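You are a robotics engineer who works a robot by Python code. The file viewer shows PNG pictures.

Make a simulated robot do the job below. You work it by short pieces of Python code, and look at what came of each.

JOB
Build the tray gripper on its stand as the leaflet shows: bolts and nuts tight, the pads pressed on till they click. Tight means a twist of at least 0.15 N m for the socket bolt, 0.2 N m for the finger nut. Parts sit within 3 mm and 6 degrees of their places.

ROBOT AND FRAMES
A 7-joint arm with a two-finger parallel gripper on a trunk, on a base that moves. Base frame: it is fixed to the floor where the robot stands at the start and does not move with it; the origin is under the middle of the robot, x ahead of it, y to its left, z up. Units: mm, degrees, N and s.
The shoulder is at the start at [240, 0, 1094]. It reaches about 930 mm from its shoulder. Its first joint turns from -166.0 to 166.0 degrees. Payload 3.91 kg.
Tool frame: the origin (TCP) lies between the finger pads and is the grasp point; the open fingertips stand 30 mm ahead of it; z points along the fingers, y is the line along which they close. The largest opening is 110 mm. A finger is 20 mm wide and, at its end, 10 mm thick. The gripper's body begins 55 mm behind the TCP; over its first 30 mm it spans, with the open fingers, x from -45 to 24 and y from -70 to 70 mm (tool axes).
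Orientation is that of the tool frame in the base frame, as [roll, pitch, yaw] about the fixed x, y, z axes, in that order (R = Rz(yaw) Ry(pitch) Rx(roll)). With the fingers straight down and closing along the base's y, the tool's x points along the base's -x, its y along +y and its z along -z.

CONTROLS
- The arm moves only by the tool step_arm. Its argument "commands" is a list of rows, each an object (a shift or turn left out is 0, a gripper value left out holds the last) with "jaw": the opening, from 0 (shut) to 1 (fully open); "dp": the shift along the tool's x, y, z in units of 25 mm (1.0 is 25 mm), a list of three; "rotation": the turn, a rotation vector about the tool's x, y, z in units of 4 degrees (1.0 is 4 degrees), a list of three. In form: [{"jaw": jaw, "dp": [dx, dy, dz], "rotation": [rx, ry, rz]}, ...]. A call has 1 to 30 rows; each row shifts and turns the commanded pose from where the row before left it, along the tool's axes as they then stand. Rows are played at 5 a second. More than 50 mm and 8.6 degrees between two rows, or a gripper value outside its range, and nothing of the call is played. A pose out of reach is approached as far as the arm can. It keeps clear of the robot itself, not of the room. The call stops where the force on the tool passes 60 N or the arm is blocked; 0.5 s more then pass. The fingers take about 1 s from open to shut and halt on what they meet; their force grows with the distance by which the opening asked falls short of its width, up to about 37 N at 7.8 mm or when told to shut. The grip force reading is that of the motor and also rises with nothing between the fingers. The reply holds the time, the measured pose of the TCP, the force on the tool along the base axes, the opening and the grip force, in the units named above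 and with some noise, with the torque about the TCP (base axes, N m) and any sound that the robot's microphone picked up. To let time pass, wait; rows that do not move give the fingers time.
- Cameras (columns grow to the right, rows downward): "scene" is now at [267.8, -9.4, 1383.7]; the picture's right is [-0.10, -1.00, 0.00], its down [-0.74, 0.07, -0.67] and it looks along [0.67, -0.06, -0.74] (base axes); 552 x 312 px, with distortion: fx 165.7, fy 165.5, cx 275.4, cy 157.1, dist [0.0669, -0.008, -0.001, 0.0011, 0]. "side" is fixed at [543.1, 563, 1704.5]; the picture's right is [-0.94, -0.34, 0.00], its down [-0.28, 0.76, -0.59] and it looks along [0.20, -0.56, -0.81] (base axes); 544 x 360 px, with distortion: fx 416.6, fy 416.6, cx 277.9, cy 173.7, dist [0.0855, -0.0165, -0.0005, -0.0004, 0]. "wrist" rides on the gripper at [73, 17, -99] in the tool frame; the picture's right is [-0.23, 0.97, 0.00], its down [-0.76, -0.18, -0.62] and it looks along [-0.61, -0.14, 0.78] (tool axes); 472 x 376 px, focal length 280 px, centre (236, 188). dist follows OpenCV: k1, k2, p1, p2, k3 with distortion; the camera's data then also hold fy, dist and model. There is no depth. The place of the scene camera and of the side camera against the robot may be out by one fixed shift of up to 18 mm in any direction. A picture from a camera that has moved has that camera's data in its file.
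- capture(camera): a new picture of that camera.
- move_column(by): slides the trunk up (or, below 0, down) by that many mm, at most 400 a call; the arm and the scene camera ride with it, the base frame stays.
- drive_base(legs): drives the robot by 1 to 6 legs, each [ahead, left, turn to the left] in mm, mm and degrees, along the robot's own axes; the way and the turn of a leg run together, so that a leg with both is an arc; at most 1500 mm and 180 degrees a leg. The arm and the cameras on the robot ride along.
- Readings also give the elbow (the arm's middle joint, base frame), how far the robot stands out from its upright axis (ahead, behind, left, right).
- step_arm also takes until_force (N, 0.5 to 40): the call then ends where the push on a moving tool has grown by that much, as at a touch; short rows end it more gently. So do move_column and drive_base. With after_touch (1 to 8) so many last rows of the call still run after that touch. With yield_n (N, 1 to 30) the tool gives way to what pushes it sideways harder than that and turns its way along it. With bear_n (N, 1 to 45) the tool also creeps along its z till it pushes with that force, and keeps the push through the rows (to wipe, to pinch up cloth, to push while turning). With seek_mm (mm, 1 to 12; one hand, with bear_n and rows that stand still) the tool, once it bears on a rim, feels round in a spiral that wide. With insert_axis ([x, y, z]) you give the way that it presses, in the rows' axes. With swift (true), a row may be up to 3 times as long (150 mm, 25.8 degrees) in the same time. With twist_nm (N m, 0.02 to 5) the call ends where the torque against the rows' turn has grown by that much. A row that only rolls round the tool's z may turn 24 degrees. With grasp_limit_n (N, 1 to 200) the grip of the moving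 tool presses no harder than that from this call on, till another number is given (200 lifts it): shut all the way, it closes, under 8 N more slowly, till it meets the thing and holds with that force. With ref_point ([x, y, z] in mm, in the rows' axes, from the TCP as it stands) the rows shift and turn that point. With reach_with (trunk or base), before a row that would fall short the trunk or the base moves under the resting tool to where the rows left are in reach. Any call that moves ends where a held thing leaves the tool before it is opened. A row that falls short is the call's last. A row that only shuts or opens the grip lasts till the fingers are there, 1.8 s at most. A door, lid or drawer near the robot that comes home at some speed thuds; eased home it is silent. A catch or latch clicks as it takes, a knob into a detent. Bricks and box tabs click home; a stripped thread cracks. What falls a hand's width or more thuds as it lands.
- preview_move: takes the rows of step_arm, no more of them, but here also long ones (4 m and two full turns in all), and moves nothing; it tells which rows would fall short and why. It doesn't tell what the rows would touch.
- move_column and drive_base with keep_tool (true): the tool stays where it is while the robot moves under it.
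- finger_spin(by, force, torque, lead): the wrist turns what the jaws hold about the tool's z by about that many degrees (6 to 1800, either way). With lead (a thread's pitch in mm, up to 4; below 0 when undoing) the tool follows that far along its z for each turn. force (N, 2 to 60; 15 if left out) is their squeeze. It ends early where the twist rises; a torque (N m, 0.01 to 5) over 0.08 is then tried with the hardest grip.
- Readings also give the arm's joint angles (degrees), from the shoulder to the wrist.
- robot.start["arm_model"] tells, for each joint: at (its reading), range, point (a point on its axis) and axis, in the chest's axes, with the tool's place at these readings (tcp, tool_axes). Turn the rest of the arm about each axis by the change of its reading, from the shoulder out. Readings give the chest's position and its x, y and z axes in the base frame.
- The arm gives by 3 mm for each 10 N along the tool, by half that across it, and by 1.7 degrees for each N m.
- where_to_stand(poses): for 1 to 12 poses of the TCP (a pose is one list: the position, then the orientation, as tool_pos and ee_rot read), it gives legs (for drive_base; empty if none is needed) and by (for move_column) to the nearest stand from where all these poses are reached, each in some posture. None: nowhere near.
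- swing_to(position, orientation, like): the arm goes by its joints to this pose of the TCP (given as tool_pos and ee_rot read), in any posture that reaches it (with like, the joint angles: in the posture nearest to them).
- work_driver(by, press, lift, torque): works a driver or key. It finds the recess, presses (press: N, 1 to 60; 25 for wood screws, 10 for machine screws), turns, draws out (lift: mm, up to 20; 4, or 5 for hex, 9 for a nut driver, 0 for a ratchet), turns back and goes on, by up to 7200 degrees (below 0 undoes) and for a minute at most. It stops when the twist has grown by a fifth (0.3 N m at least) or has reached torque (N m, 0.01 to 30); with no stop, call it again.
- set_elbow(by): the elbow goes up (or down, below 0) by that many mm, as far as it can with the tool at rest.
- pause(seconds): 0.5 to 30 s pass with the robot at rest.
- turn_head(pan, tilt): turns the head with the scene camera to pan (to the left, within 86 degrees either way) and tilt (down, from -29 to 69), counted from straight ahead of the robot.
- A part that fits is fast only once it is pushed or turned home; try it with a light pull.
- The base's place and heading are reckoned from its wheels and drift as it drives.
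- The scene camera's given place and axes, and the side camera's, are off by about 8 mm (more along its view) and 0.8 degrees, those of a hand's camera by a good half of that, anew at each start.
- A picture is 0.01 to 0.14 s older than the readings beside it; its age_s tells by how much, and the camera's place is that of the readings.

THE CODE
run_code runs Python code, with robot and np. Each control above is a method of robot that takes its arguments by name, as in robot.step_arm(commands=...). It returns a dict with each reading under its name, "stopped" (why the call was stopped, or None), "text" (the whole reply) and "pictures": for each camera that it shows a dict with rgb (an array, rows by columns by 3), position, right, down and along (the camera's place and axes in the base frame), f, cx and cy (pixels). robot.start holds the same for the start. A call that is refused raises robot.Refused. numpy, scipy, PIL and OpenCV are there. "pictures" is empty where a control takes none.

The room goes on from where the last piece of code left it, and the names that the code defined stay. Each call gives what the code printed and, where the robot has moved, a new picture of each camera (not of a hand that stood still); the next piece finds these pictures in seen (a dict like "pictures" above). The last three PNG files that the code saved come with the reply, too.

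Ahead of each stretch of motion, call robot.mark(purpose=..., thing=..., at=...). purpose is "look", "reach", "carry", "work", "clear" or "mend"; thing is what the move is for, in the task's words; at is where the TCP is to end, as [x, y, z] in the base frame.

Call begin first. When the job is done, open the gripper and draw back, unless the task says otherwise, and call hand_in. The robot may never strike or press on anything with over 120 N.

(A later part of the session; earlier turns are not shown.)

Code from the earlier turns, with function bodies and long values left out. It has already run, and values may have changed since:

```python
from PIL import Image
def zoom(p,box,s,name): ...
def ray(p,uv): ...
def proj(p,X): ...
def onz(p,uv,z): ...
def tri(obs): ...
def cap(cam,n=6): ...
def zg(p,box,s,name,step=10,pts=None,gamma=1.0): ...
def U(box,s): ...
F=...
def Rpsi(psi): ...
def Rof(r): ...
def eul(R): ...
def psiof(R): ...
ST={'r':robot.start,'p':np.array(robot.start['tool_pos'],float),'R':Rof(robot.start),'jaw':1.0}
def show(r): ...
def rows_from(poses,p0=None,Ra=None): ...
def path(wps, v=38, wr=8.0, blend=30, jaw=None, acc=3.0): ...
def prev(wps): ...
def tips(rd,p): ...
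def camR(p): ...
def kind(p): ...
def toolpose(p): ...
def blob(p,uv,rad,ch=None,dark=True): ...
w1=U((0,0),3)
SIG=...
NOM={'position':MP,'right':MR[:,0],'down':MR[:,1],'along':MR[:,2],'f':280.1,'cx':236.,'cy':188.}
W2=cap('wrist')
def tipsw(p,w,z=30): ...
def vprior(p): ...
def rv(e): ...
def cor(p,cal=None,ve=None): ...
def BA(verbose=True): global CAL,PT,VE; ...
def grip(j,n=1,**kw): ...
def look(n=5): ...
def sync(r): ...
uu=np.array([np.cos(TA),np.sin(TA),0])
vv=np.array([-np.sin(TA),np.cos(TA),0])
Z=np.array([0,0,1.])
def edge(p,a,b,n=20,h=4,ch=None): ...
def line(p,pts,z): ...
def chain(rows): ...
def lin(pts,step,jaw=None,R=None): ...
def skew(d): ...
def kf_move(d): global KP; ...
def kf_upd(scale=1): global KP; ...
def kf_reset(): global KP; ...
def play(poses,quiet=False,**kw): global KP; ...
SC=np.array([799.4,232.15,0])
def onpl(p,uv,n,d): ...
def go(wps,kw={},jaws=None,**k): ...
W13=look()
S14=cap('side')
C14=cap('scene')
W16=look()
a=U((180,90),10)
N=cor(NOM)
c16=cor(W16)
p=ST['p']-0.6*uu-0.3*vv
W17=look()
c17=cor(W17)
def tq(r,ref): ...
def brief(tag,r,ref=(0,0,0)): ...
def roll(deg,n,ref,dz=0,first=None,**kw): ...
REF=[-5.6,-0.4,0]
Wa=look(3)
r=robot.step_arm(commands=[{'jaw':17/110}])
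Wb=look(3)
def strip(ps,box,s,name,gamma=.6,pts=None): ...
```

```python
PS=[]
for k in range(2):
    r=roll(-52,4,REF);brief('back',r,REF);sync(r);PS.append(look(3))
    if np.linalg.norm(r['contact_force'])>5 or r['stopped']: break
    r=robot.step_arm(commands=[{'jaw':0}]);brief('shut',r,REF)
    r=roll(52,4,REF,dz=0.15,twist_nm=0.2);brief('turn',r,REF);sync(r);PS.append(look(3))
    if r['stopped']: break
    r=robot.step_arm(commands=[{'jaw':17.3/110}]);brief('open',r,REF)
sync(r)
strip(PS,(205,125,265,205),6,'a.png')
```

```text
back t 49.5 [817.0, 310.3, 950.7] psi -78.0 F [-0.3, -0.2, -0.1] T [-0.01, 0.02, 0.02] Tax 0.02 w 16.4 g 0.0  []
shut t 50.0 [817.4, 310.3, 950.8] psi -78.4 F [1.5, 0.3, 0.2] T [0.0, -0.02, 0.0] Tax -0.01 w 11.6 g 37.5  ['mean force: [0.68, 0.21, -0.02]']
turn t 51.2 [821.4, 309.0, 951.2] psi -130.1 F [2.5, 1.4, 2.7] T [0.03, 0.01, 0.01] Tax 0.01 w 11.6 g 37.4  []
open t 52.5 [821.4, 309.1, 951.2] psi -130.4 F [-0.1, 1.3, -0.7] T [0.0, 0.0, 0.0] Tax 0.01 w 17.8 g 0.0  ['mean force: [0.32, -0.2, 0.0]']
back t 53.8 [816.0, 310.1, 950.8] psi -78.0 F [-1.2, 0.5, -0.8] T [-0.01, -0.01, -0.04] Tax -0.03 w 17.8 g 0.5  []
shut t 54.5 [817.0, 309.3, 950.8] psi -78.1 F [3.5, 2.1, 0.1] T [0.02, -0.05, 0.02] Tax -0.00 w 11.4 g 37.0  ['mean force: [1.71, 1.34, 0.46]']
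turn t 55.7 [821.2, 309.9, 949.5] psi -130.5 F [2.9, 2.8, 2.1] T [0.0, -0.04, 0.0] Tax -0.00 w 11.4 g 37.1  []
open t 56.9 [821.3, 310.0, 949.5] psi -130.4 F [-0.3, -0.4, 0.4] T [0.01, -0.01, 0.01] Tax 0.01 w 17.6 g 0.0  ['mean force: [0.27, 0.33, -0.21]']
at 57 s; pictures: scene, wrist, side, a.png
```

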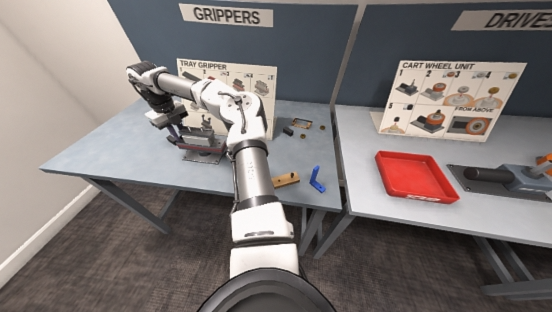

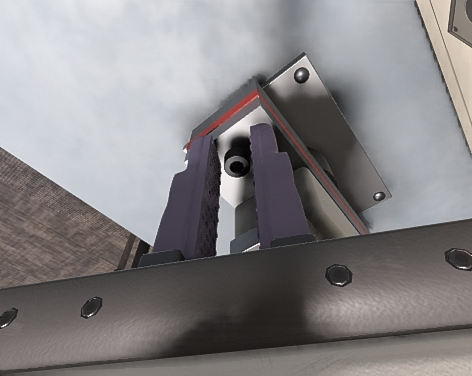

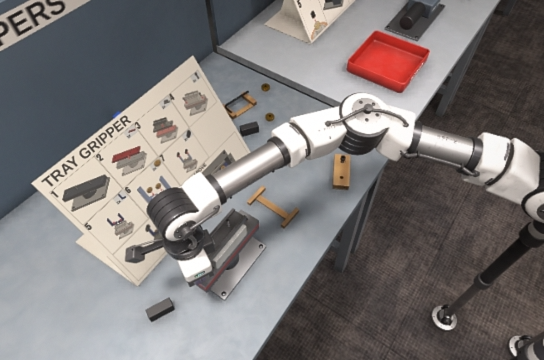

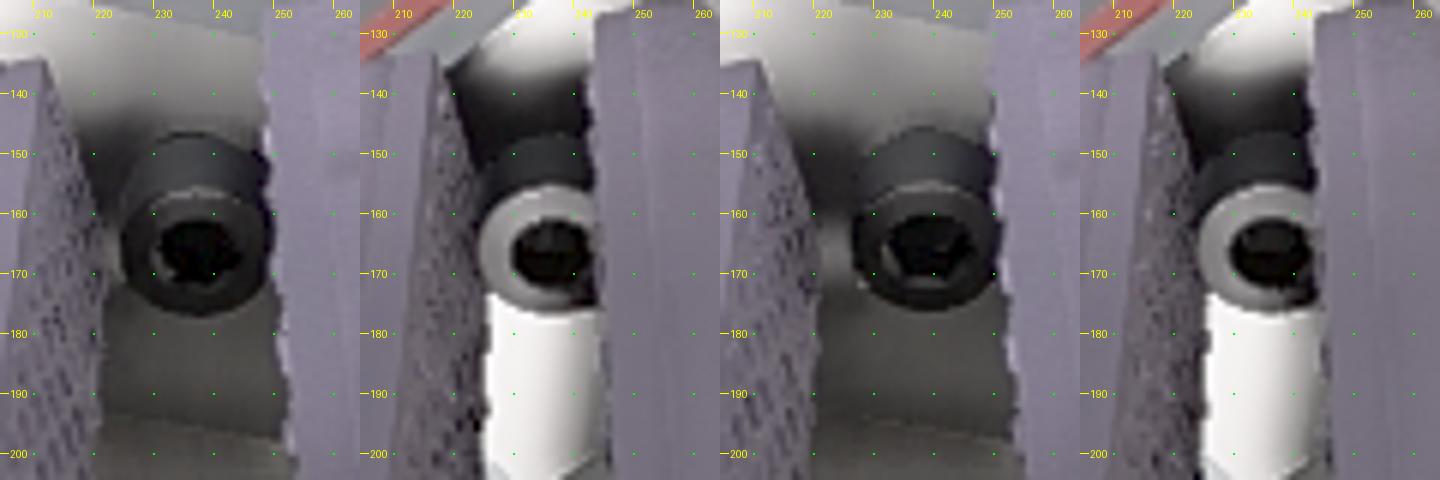

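```python
TOT={'b1':130}
def strokes(key,n,ang,ref,wopen,nr=3,press=0.5,lead=0.0,tw=0.18,shift=None,keep=True,fmax=7):
    global r
    for k in range(n):
        rows=[{'rotation':[0,0,-ang/nr/4],'dp':[0,0,-press/nr/25]} for i in range(nr)]
        if shift is not None and k==0: rows[0]['dp']=(np.array(rows[0]['dp'])+ST['R'].T@np.array(shift)/25).tolist()
        if ST['r']['grip_force']>5: rows=[{'jaw':wopen/110}]+rows
        r=robot.step_arm(commands=rows,ref_point=list(ref));sync(r);fb=r['contact_force']
        if keep: PS.append(look(2))
        if np.linalg.norm(fb)>5 or r['stopped']: brief('BACK',r,ref);return
        r=robot.step_arm(commands=[{'jaw':0}]);fs=r['contact_force'];ws=r['width']
        if np.linalg.norm(fs)>2*fmax or r['stopped']: sync(r);brief('SHUT',r,ref);return
        r=roll(ang,nr+1,ref,dz=press+lead*ang/360,twist_nm=tw);sync(r);TOT[key]=TOT.get(key,0)+ang
        brief('%d Fb%s Fs%s turn'%(TOT[key],fb,fs),r,ref)
        if r['stopped'] or tq(r,ref)>0.1 or np.linalg.norm(r['contact_force'])>2*fmax: return
PS=[]
strokes('b1',8,52,REF,17.5,shift=[0.4,0.3,0.2])
strip(PS,(205,125,265,205),6,'a.png')
```

```text
182 Fb[-0.5, -0.2, -0.3] Fs[3.6, 0.0, 0.2] turn t 59.7 [821.5, 308.8, 950.0] psi -130.3 F [-2.0, 0.6, 0.7] T [0.01, -0.04, -0.03] Tax -0.02 w 11.6 g 37.5  []
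234 Fb[-0.2, -0.5, 0.8] Fs[0.8, 0.7, 0.2] turn t 63.4 [821.0, 310.4, 950.5] psi -130.7 F [2.3, 1.4, 2.0] T [0.01, -0.04, 0.01] Tax 0.01 w 12.4 g 36.7  []
286 Fb[-0.2, 0.4, -0.4] Fs[2.1, 0.6, 0.0] turn t 67.0 [820.9, 308.8, 949.9] psi -130.3 F [-2.2, 1.4, 0.7] T [0.02, -0.01, -0.04] Tax -0.03 w 11.9 g 36.7  []
338 Fb[-0.8, 1.3, -0.2] Fs[2.9, 0.9, 0.5] turn t 70.6 [820.3, 309.4, 950.7] psi -130.4 F [1.4, 2.5, 2.6] T [0.05, -0.03, -0.02] Tax -0.02 w 12.0 g 37.1  []
390 Fb[0.4, 0.4, -0.2] Fs[-0.9, -1.4, 0.5] turn t 74.5 [821.3, 309.5, 952.2] psi -130.8 F [1.1, 0.9, 3.8] T [-0.03, 0.01, 0.02] Tax 0.02 w 11.9 g 36.8  []
442 Fb[-0.4, -0.2, 0.4] Fs[2.7, 0.9, -0.4] turn t 78.3 [821.9, 309.8, 952.0] psi -130.7 F [2.1, 2.4, 0.6] T [0.03, -0.08, 0.01] Tax 0.01 w 11.4 g 37.0  []
494 Fb[0.5, -0.4, -0.4] Fs[-0.6, -0.1, 0.0] turn t 81.8 [820.8, 308.5, 952.5] psi -130.4 F [-0.8, 1.6, 0.5] T [0.0, -0.01, 0.0] Tax 0.01 w 11.7 g 37.0  []
546 Fb[0.0, 0.0, 0.1] Fs[3.4, 0.8, 0.0] turn t 85.3 [821.3, 309.2, 952.2] psi -130.7 F [1.3, 2.2, 0.0] T [0.01, 0.01, -0.02] Tax -0.02 w 11.8 g 36.9  []
at 85 s; pictures: scene, wrist, side, a.png
```

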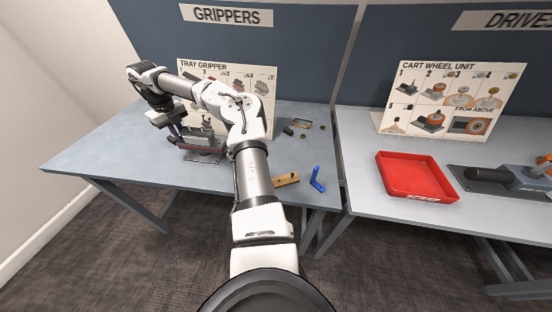

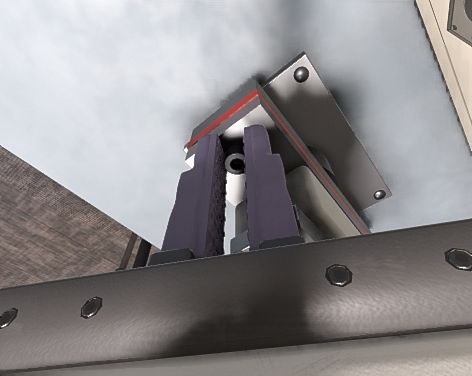

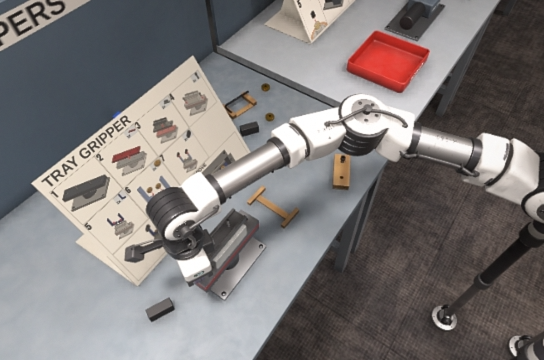

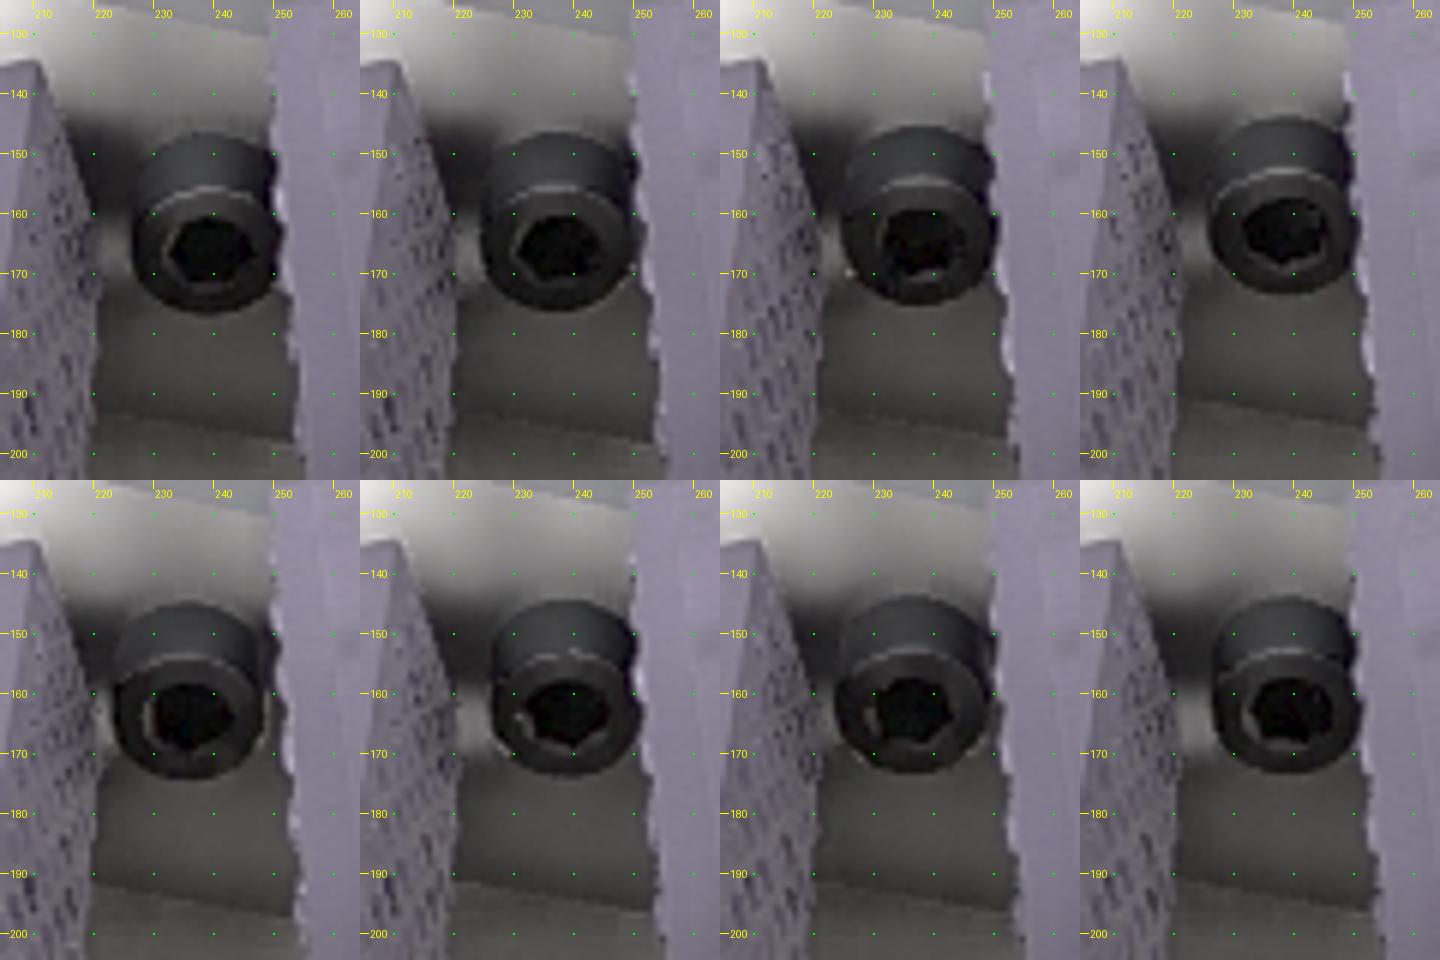

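```python
for p in PS: print(cor(p)['tcp'],end=' ')
def axis_z(p,uv,xy):
    o,v=ray(p,uv);t=((np.array(xy[:2])-o[:2])@v[:2])/(v[:2]@v[:2]);return o+t*v
print(axis_z(cor(PS[0]),(239.3,166),PT['fl_hL']),axis_z(cor(PS[-1]),(239,163),PT['fl_hL']))
PS=[]
strokes('b1',8,52,REF,17.5,shift=[0.3,0.1,-1.5])
strip(PS,(205,125,265,205),6,'a.png')
for p in PS: print(cor(p)['tcp'],end=' ')
```

```text
[816.44 310.45 949.37] [817.44 310.55 951.64] [816.47 309.74 951.7 ] [816.18 310.05 951.69] [818.4  310.17 952.67] [815.92 310.2  951.2 ] [816.77 309.5  950.68] [816.13 310.18 951.99] [818.61 304.71 927.78] [818.11 304.71 928.01]
598 Fb[-0.4, 0.5, 0.2] Fs[3.1, 0.3, -0.1] turn t 88.7 [821.0, 309.1, 950.2] psi -130.4 F [-3.5, -2.6, 2.0] T [-0.07, 0.07, -0.03] Tax -0.03 w 11.7 g 37.2  []
650 Fb[0.3, -0.3, -0.1] Fs[0.7, 0.9, -0.4] turn t 92.5 [821.9, 309.9, 951.3] psi -130.7 F [0.5, 2.1, 2.5] T [-0.01, -0.02, 0.01] Tax 0.02 w 11.8 g 36.7  []
702 Fb[0.3, 0.1, 1.3] Fs[-0.5, 1.1, 0.4] turn t 95.9 [821.7, 310.1, 950.9] psi -130.8 F [-1.0, 1.2, 2.2] T [-0.03, 0.01, -0.01] Tax -0.00 w 11.8 g 36.6  []
754 Fb[-0.4, -0.3, 0.1] Fs[2.0, 0.0, -0.5] turn t 99.3 [822.3, 308.7, 950.7] psi -130.2 F [2.1, 2.2, 1.2] T [0.03, -0.03, 0.0] Tax 0.00 w 12.2 g 37.3  []
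806 Fb[-0.6, -0.3, -0.1] Fs[0.6, 0.2, -0.4] turn t 103.1 [821.4, 307.8, 951.2] psi -130.5 F [-1.2, 1.5, -0.2] T [-0.03, 0.0, -0.02] Tax -0.01 w 11.8 g 36.5  []
858 Fb[0.4, -0.2, 0.7] Fs[-0.3, 0.4, 0.7] turn t 106.5 [821.2, 309.3, 950.1] psi -130.6 F [-1.0, 1.7, -0.7] T [0.03, -0.04, -0.02] Tax -0.01 w 11.5 g 37.0  []
910 Fb[-0.1, 0.4, -0.8] Fs[0.9, 1.3, -0.7] turn t 110.2 [822.8, 310.6, 952.6] psi -130.4 F [1.0, 0.7, 0.2] T [0.02, -0.03, 0.01] Tax 0.01 w 11.1 g 36.7  []
962 Fb[-0.2, -0.6, -0.4] Fs[-0.9, 0.1, 0.4] turn t 113.8 [821.9, 309.2, 952.5] psi -130.7 F [-0.2, 1.6, 3.1] T [-0.03, 0.0, -0.02] Tax -0.01 w 11.9 g 37.2  []
[816.56 309.81 950.13] [817.54 310.51 951.36] [817.68 309.82 951.05] [816.69 311.   950.34] [817.37 310.61 949.85] [818.   309.71 949.76] [817.35 311.32 952.17] [817.28 311.1  952.03]
at 114 s; pictures: scene, wrist, side, a.png
```

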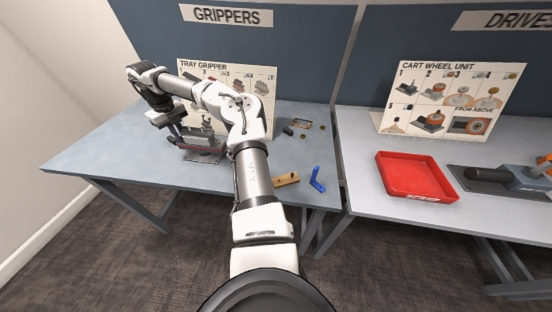

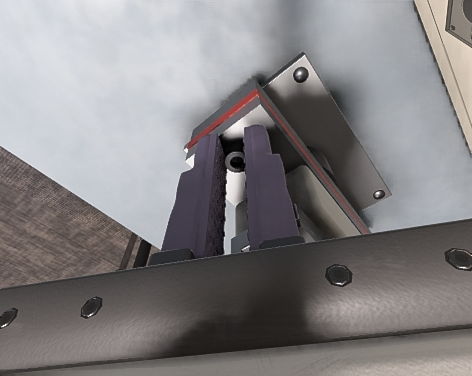

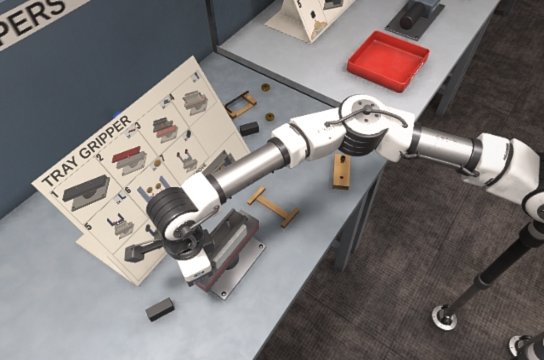

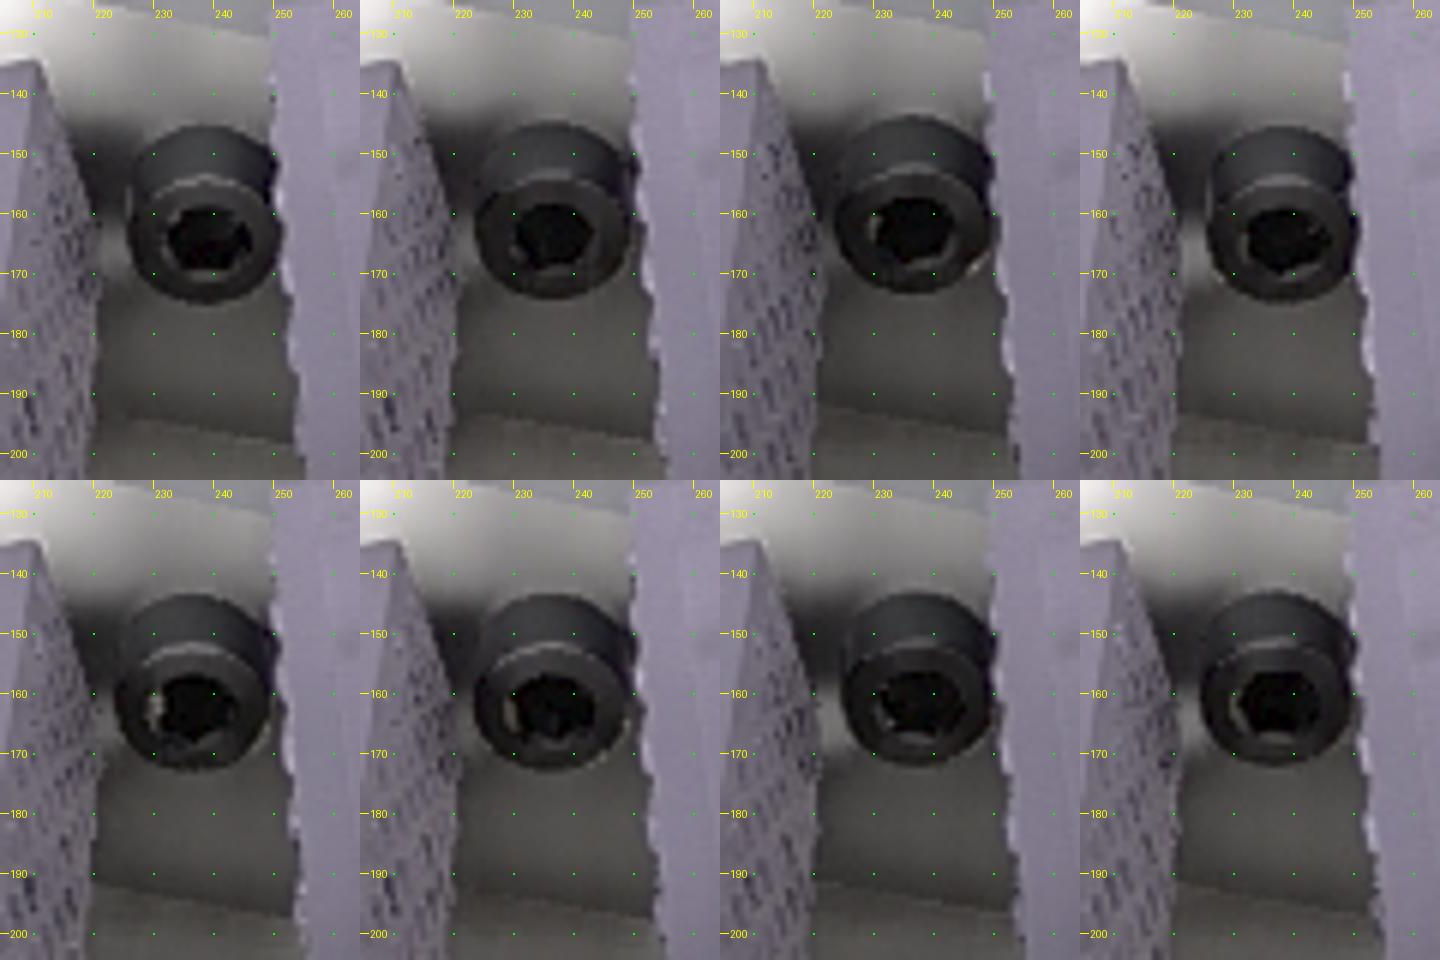

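```python
def headh(p,uv,e0,e1,z=917.0):
    c=cor(p);m,an,sd=line(c,edge(p,e0,e1,h=2.5),z);vh=m@vv-13.95
    o,v=ray(c,uv);X=o+v*(vh-o@vv)/(v@vv);return X[2]-z,an,sd,(m-SC)@vv
zg(PS[-1],(170,90,320,220),7,'a.png',10,gamma=.7)
print(headh(PS[-1],(237.3,161.6),(228,124),(245,128)))
print(headh(W17,(235.8,165.3),(220,131),(241,126.5)))
```

```text
(np.float64(8.554802622507168), np.float64(-14.906439318757247), np.float64(0.12745942705792648), np.float64(89.17419562028469))
(np.float64(12.099402359392798), np.float64(-14.434954613964946), np.float64(0.09140528992278865), np.float64(88.71941232807526))
at 114 s; pictures: a.png
```

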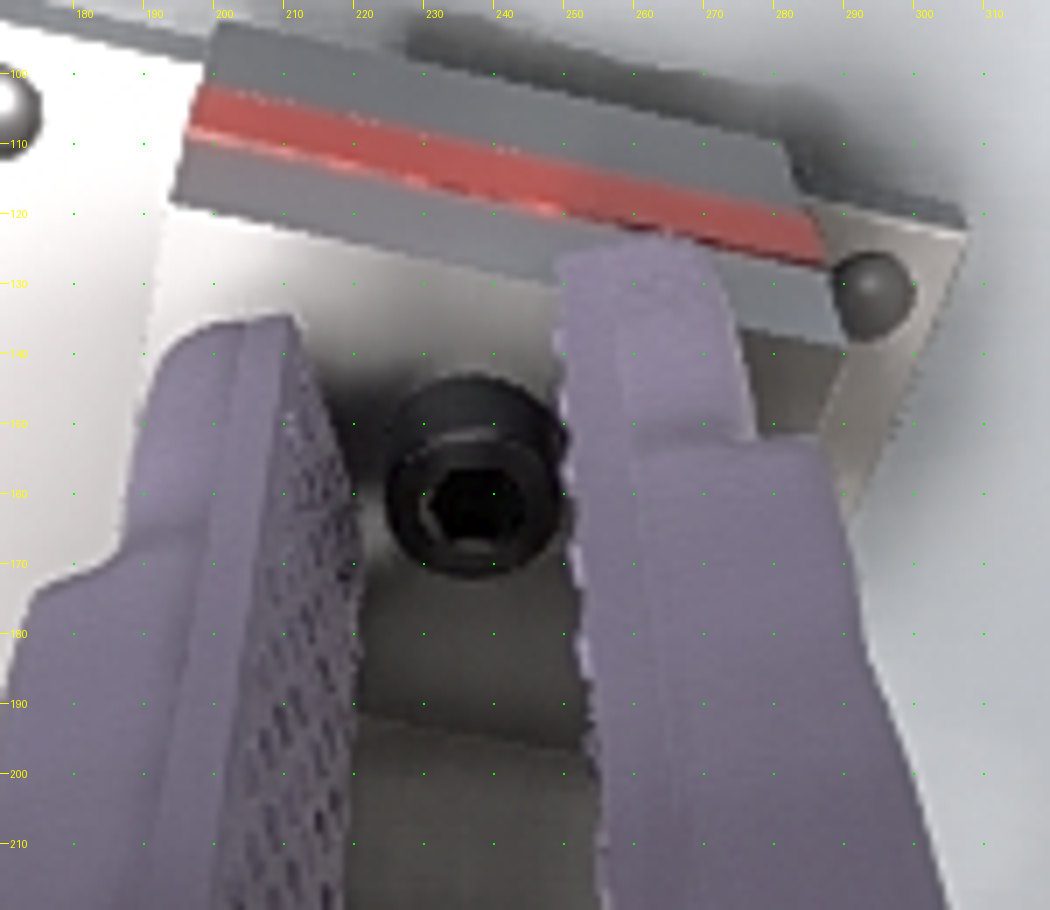

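```python
PS=[]
strokes('b1',8,52,REF,17.5,shift=[0,0,-1.8],tw=0.2)
strip(PS,(205,125,265,205),6,'a.png')
print(r['text'])
```

```text
Traceback (most recent call last):
  File "code36", line 3, in <module>
    strokes('b1',8,52,REF,17.5,shift=[0,0,-1.8],tw=0.2)
    ~~~~~~~^^^^^^^^^^^^^^^^^^^^^^^^^^^^^^^^^^^^^^^^^^^^
  File "code33", line 9, in strokes
    r=robot.step_arm(commands=rows,ref_point=list(ref));sync(r);fb=r['contact_force']
Refused: row 2 steps farther than a row can; nothing moved
at 114 s; pictures: scene, wrist, side
```

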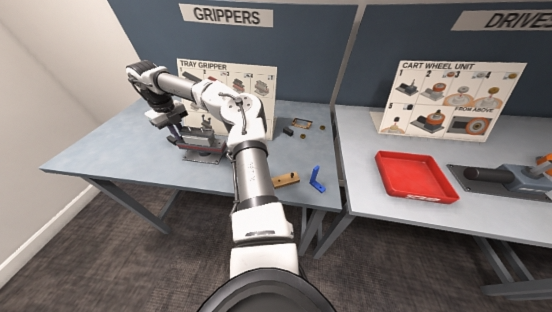

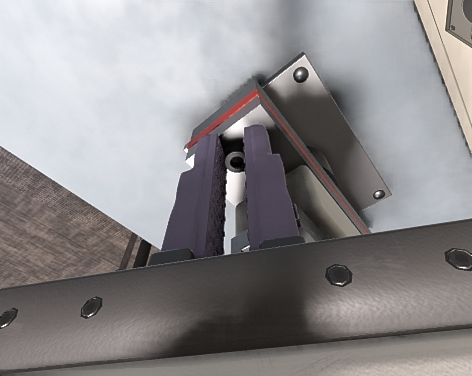

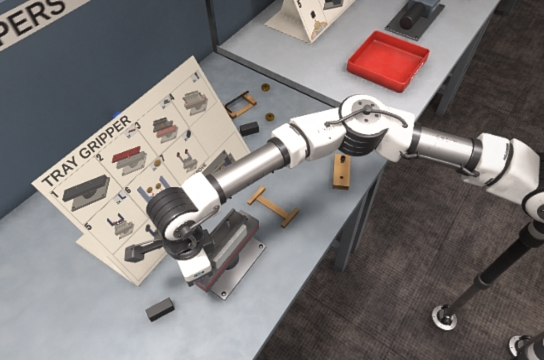

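```python
def strokes(key,n,ang,ref,wopen,nr=3,press=0.5,lead=0.0,tw=0.18,shift=None,keep=True,fmax=7,nt=None):
    global r
    for k in range(n):
        d=np.array([0,0,-press])
        if shift is not None and k==0: d=d+ST['R'].T@np.array(shift)
        rows=[{'rotation':[0,0,-ang/nr/4],'dp':(rv([0,0,ang*i/nr])@d/nr/25).tolist()} for i in range(nr)]
        if ST['r']['grip_force']>5: rows=[{'jaw':wopen/110}]+rows
        r=robot.step_arm(commands=rows,ref_point=list(ref));sync(r);fb=r['contact_force']
        if keep: PS.append(look(2))
        if np.linalg.norm(fb)>5 or r['stopped']: brief('BACK',r,ref);return
        r=robot.step_arm(commands=[{'jaw':0}]);fs=r['contact_force'];ws=r['width']
        if np.linalg.norm(fs)>2*fmax or r['stopped']: sync(r);brief('SHUT',r,ref);return
        r=roll(ang,nt or nr+1,ref,dz=press+lead*ang/360,twist_nm=tw);sync(r);TOT[key]=TOT.get(key,0)+ang
        brief('%d Fb%s Fs%s turn'%(TOT[key],fb,fs),r,ref)
        if r['stopped'] or tq(r,ref)>0.1 or np.linalg.norm(r['contact_force'])>2*fmax: return
PS=[]
strokes('b1',8,52,REF,17.5,shift=[0,0,-1.8],tw=0.2)
strip(PS,(205,125,265,205),6,'a.png')
print(r['text'])
```

```text
1014 Fb[0.0, 0.0, -0.8] Fs[2.4, 0.1, -0.9] turn t 117.2 [821.8, 310.1, 950.3] psi -130.5 F [0.3, 0.1, 3.9] T [-0.03, -0.04, 0.01] Tax 0.01 w 12.0 g 37.1  []
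1066 Fb[0.3, -0.8, -0.1] Fs[-0.5, 0.2, 0.6] turn t 120.9 [822.8, 309.4, 951.4] psi -130.6 F [3.0, 4.8, 0.8] T [0.03, -0.12, 0.06] Tax 0.07 w 12.2 g 37.2  []
1118 Fb[-0.9, 0.5, 0.0] Fs[0.0, -0.4, 0.6] turn t 124.8 [821.1, 308.6, 951.4] psi -130.7 F [-1.7, 0.8, 0.3] T [-0.01, 0.02, -0.03] Tax -0.02 w 12.3 g 37.0  []
1170 Fb[-0.3, 0.2, -0.3] Fs[2.0, 1.4, 0.0] turn t 128.2 [822.2, 310.1, 952.2] psi -130.6 F [-0.1, 0.8, 0.9] T [0.03, 0.0, -0.05] Tax -0.05 w 12.0 g 36.5  []
1222 Fb[-0.3, 0.3, 0.9] Fs[1.2, -0.1, -0.6] turn t 131.9 [821.0, 309.1, 951.5] psi -130.6 F [0.2, 0.4, 2.8] T [0.04, 0.03, -0.04] Tax -0.04 w 11.5 g 36.9  []
1274 Fb[0.1, -0.3, -0.5] Fs[1.7, 1.1, 0.3] turn t 135.5 [821.8, 309.0, 951.9] psi -130.5 F [1.5, -0.1, 1.3] T [-0.02, -0.02, -0.01] Tax -0.02 w 11.4 g 37.2  []
1326 Fb[-0.3, 0.4, 0.0] Fs[2.7, 0.9, -0.1] turn t 139.4 [821.1, 309.5, 951.5] psi -130.7 F [1.5, 2.9, 0.3] T [0.04, 0.02, 0.02] Tax 0.03 w 11.4 g 36.7  []
1378 Fb[-0.4, -0.1, 0.0] Fs[1.2, 0.2, -0.2] turn t 143.1 [821.3, 309.1, 951.2] psi -130.7 F [-3.8, -0.1, 0.2] T [-0.04, 0.03, 0.05] Tax 0.06 w 11.6 g 36.7  []
t: 143.1
tool_pos: [821.3, 309.1, 951.2]
ee_rot: [180.0, -0.2, 49.3]
contact_force: [-3.8, -0.1, 0.2]
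ft_torque: [-0.04, 0.03, 0.05]
width: 11.6
grip_force: 36.7
joint angles: [1.5, 99.7, -96.0, 59.2, -78.7, 89.7, 7.7]
elbow: [595.5, 26.2, 1150.6]
joints allow a turn about the tool's z of: [170.0, -180.0]
trunk travel left (down, up): [-609.0, 73.0]
robot x, y, heading: [1.3, 0.6, -0.1]
stands out: [908.0, 340.0, 376.0, 340.0]
chest position: [139.1, 0.1, 1093.8]
chest axes: [[1.0, -0.0001, 0.0002], [0.0001, 1.0, 0.0001], [-0.0002, -0.0001, 1.0]]
head pan, tilt: [-5.5, 47.7]
at 143 s; pictures: scene, wrist, side, a.png
```

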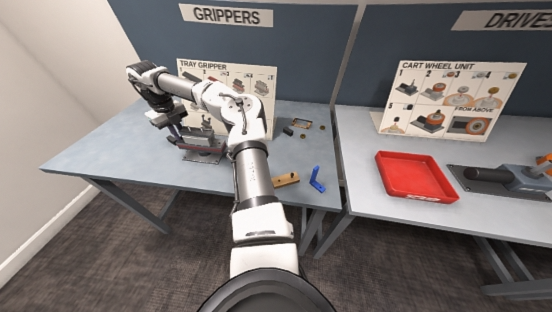

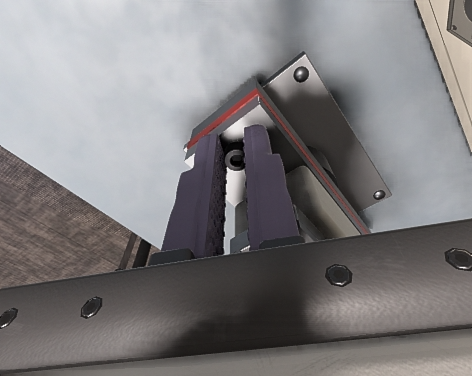

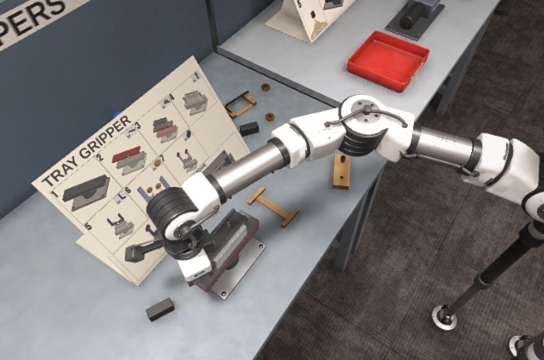

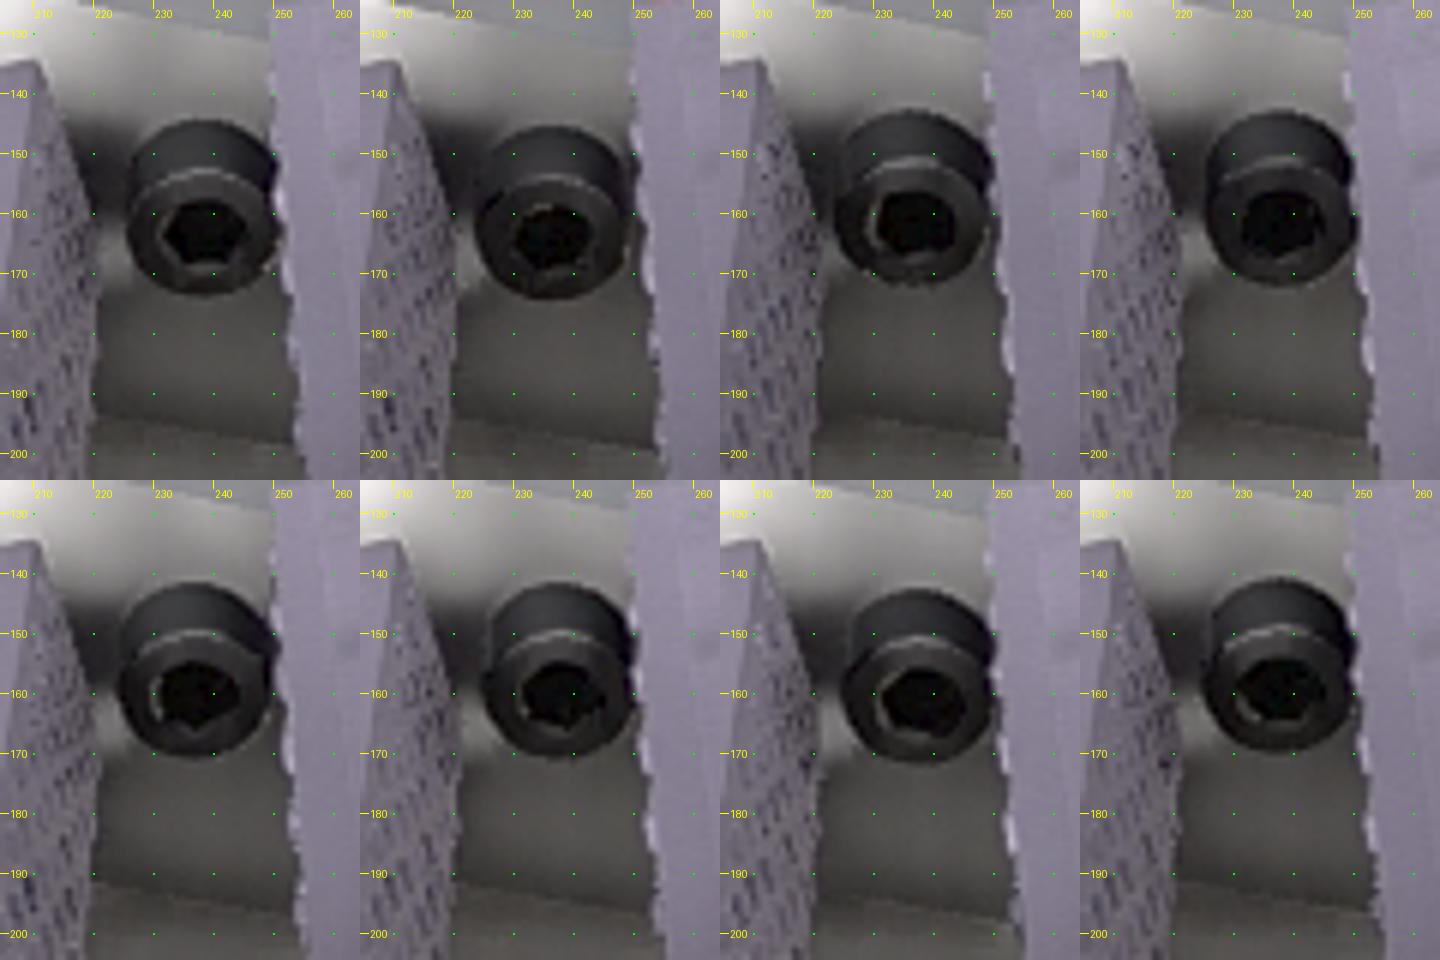

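```python
p=PS[-1]
print(headh(p,(237.8,159.3),(200,119.7),(245,129)))
# flange corners in several views
zg(p,(170,90,320,220),7,'a.png',10,gamma=.7)
a=U((170,90),7)
for z in (33,35,37):
    A,B=onz(N,a(169,203),z),onz(N,a(841,346),z);print(z,np.linalg.norm(A-B),A,B)
c2=cor(W2);print('flange width on table',np.linalg.norm(onz(c2,w1(32,601),859.6)-onz(c2,w1(232,745),859.6)),onz(c2,w1(32,601),859.6),onz(c2,w1(232,745),859.6),PT['body_h'])
print(cor(p)['tcp'],cor(W13)['tcp'])
```

```text
(np.float64(7.138761908071956), np.float64(-14.536278468918981), np.float64(0.11567454211501332), np.float64(88.81615896125594))
33 48.660673784149246 [ 18.22 -15.97  33.  ] [-3.24 27.7  33.  ]
35 49.43580711914571 [ 17.39 -16.49  35.  ] [-4.42 27.88 35.  ]
37 50.21094045414219 [ 16.56 -17.01  37.  ] [-5.59 28.05 37.  ]
flange width on table 49.88716459577192 [710.83 -62.47 859.6 ] [760.65 -65.01 859.6 ] [735.43 -78.35 859.6 ]
[817.37 310.06 951.83] [799.71 233.92 957.71]
at 143 s; pictures: a.png
```

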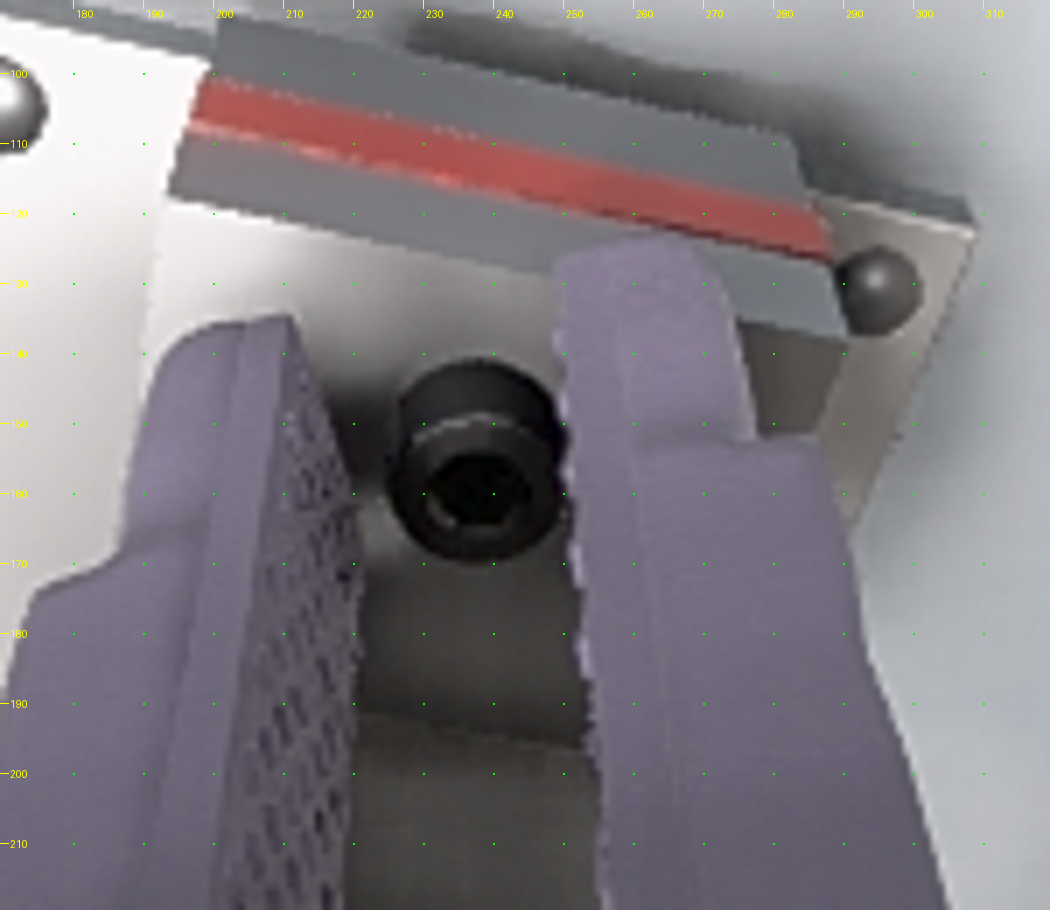

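```python
PS=[]
strokes('b1',5,52,REF,17.5,shift=[0,0,-3.5],tw=0.2,press=0.0,lead=0.6)
strip(PS,(205,125,265,205),6,'a.png')
```

```text
Traceback (most recent call last):
  File "code39", line 3, in <module>
    strokes('b1',5,52,REF,17.5,shift=[0,0,-3.5],tw=0.2,press=0.0,lead=0.6)
    ~~~~~~~^^^^^^^^^^^^^^^^^^^^^^^^^^^^^^^^^^^^^^^^^^^^^^^^^^^^^^^^^^^^^^^
  File "code37", line 9, in strokes
    r=robot.step_arm(commands=rows,ref_point=list(ref));sync(r);fb=r['contact_force']
Refused: row 2 steps farther than a row can; nothing moved
at 143 s; pictures: scene, wrist, side
```

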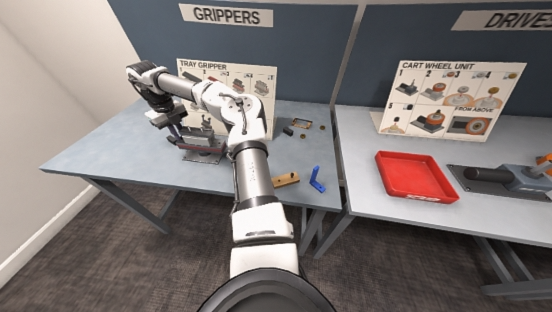

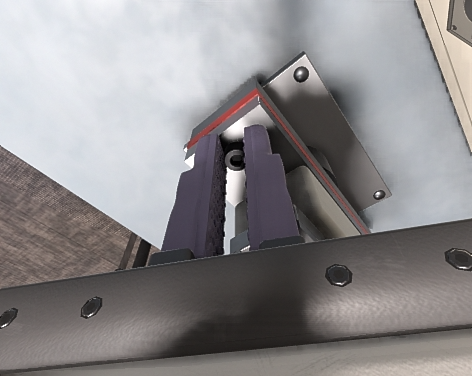

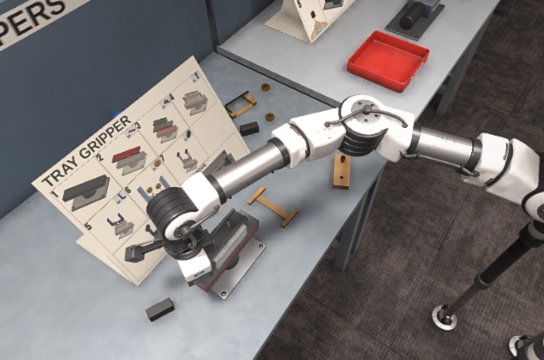

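```python
def strokes(key,n,ang,ref,wopen,press=0.0,lead=0.0,tw=0.2,shift=None,keep=True,fmax=7,nt=None):
    global r
    for k in range(n):
        d=np.array([0,0,-press])
        if shift is not None and k==0: d=d+ST['R'].T@np.array(shift)
        L=np.hypot(np.radians(ang)*np.hypot(*ref[:2])+np.hypot(*d[:2]),d[2]);nr=int(max(np.ceil(L/1.9),np.ceil(ang/20)))
        rows=[{'rotation':[0,0,-ang/nr/4],'dp':(rv([0,0,ang*i/nr])@d/nr/25).tolist()} for i in range(nr)]
        if ST['r']['grip_force']>5: rows=[{'jaw':wopen/110}]+rows
        r=robot.step_arm(commands=rows,ref_point=list(ref));sync(r);fb=r['contact_force']
        if keep: PS.append(look(2))
        if np.linalg.norm(fb)>4 or r['stopped']: brief('BACK',r,ref);return
        r=robot.step_arm(commands=[{'jaw':0}]);fs=r['contact_force'];ws=r['width']
        if np.linalg.norm(fs)>2*fmax or r['stopped']: sync(r);brief('SHUT',r,ref);return
        r=roll(ang,nt or int(np.ceil(ang/14)),ref,dz=press+lead*ang/360,twist_nm=tw);sync(r);TOT[key]=TOT.get(key,0)+ang
        brief('%d Fb%s Fs%s turn'%(TOT[key],fb,fs),r,ref)
        if r['stopped'] or tq(r,ref)>0.1 or np.linalg.norm(r['contact_force'])>2*fmax: return
PS=[]
strokes('b1',5,52,REF,17.5,shift=[0,0,-3.5],tw=0.2,lead=0.6)
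strip(PS,(205,125,265,205),6,'a.png')
```

```text
BACK t 144.9 [815.3, 311.9, 949.6] psi -78.2 F [-0.5, 3.0, 4.2] T [0.03, 0.05, -0.03] Tax -0.03 w 17.8 g 0.1  []
at 145 s; pictures: scene, wrist, side, a.png
```

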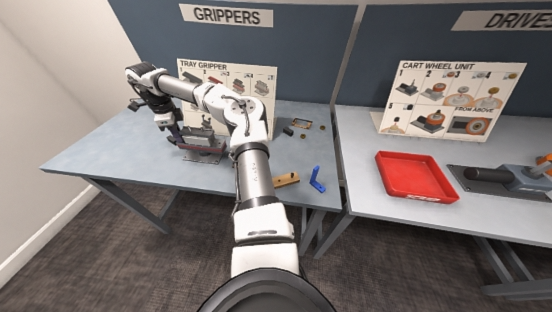

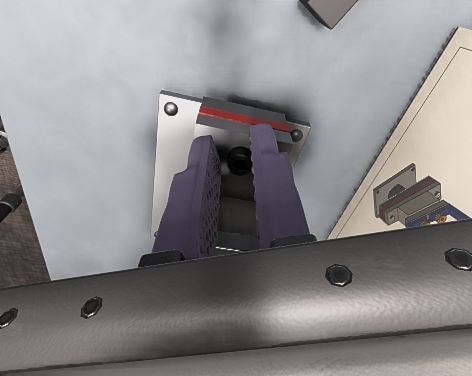

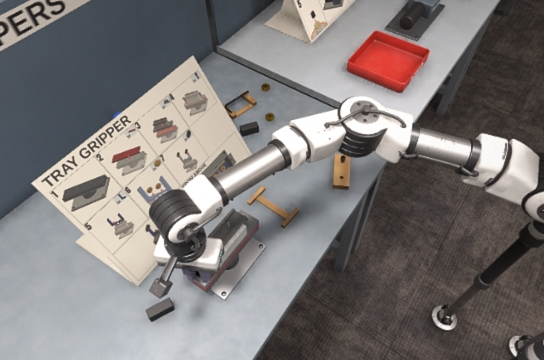

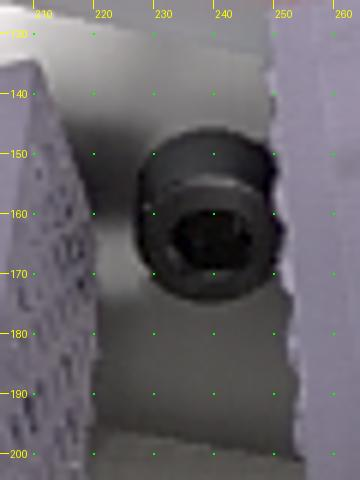

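```python
print(ST['cam'])
r=robot.step_arm(commands=[{'dp':(ST['R'].T@np.array([0.4,0,2.0])/25).tolist()},{'jaw':0}]);sync(r);brief('shut',r,REF)
r=roll(52,5,REF,dz=0.0,twist_nm=0.2);sync(r);TOT['b1']+=52;brief('turn',r,REF)
PS=[]
if not r['stopped'] and tq(r,REF)<0.1:
    strokes('b1',4,52,REF,17.5,tw=0.2)
    strip(PS,(205,125,265,205),6,'a.png')
```

```text
[816.09 311.4  949.17]
shut t 145.8 [817.8, 310.2, 950.9] psi -78.6 F [1.7, 0.3, -0.2] T [0.04, -0.02, 0.01] Tax 0.00 w 12.1 g 37.3  []
turn t 147.3 [821.9, 309.3, 949.5] psi -130.4 F [-1.9, 0.4, -0.2] T [0.01, -0.02, 0.09] Tax 0.10 w 12.0 g 36.8  []
1482 Fb[1.3, -0.2, 2.3] Fs[1.8, 0.5, 0.2] turn t 150.9 [821.6, 308.9, 950.9] psi -130.4 F [-2.5, -0.4, -0.2] T [0.08, 0.08, 0.13] Tax 0.14 w 11.7 g 36.9  []
at 151 s; pictures: scene, wrist, side, a.png
```

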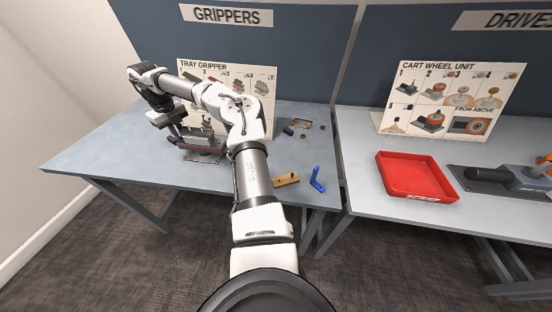

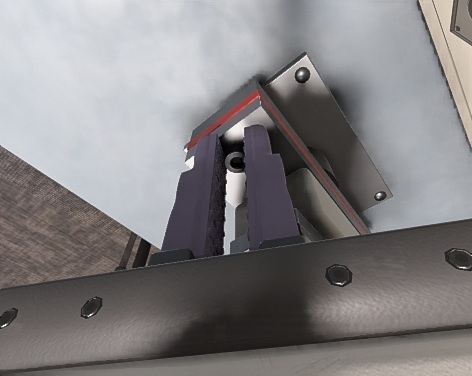

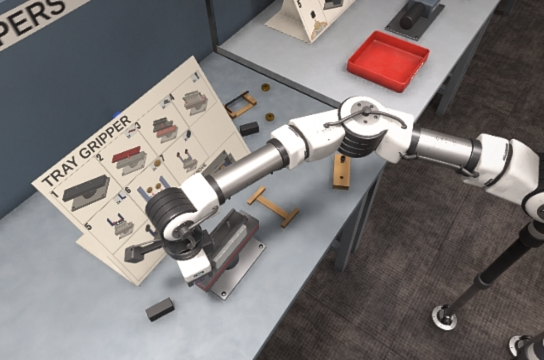

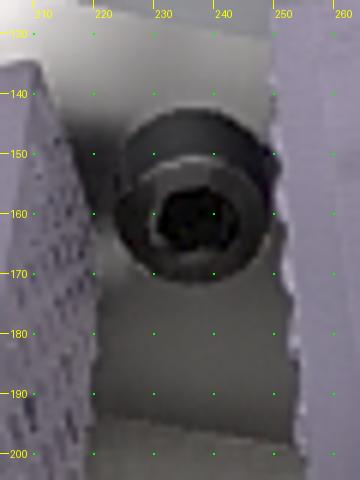

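```python
for k in range(3):
    strokes('b1',1,52,REF,17.5,tw=0.27,nt=6)
    if r['stopped'] or tq(r,REF)>0.24: break
strip(PS,(220,140,256,176),10,'a.png',gamma=.45)
```

```text
1534 Fb[-0.7, -0.5, 0.8] Fs[1.7, 0.3, -0.9] turn t 155.4 [821.8, 309.7, 950.5] psi -130.4 F [-1.2, -1.3, -0.2] T [0.02, 0.03, 0.17] Tax 0.17 w 12.0 g 37.1  []
1586 Fb[-0.1, 0.1, 0.6] Fs[2.4, 0.4, -0.1] turn t 159.6 [823.8, 310.0, 949.5] psi -130.5 F [-0.7, 2.7, 0.4] T [0.04, 0.05, 0.14] Tax 0.15 w 11.6 g 37.1  []
1638 Fb[0.4, 0.5, 0.0] Fs[0.8, 0.9, -0.4] turn t 164.2 [821.2, 308.4, 951.3] psi -130.3 F [-2.7, -0.2, -0.8] T [-0.03, 0.04, 0.13] Tax 0.14 w 11.8 g 37.0  []
at 164 s; pictures: scene, wrist, side, a.png
```

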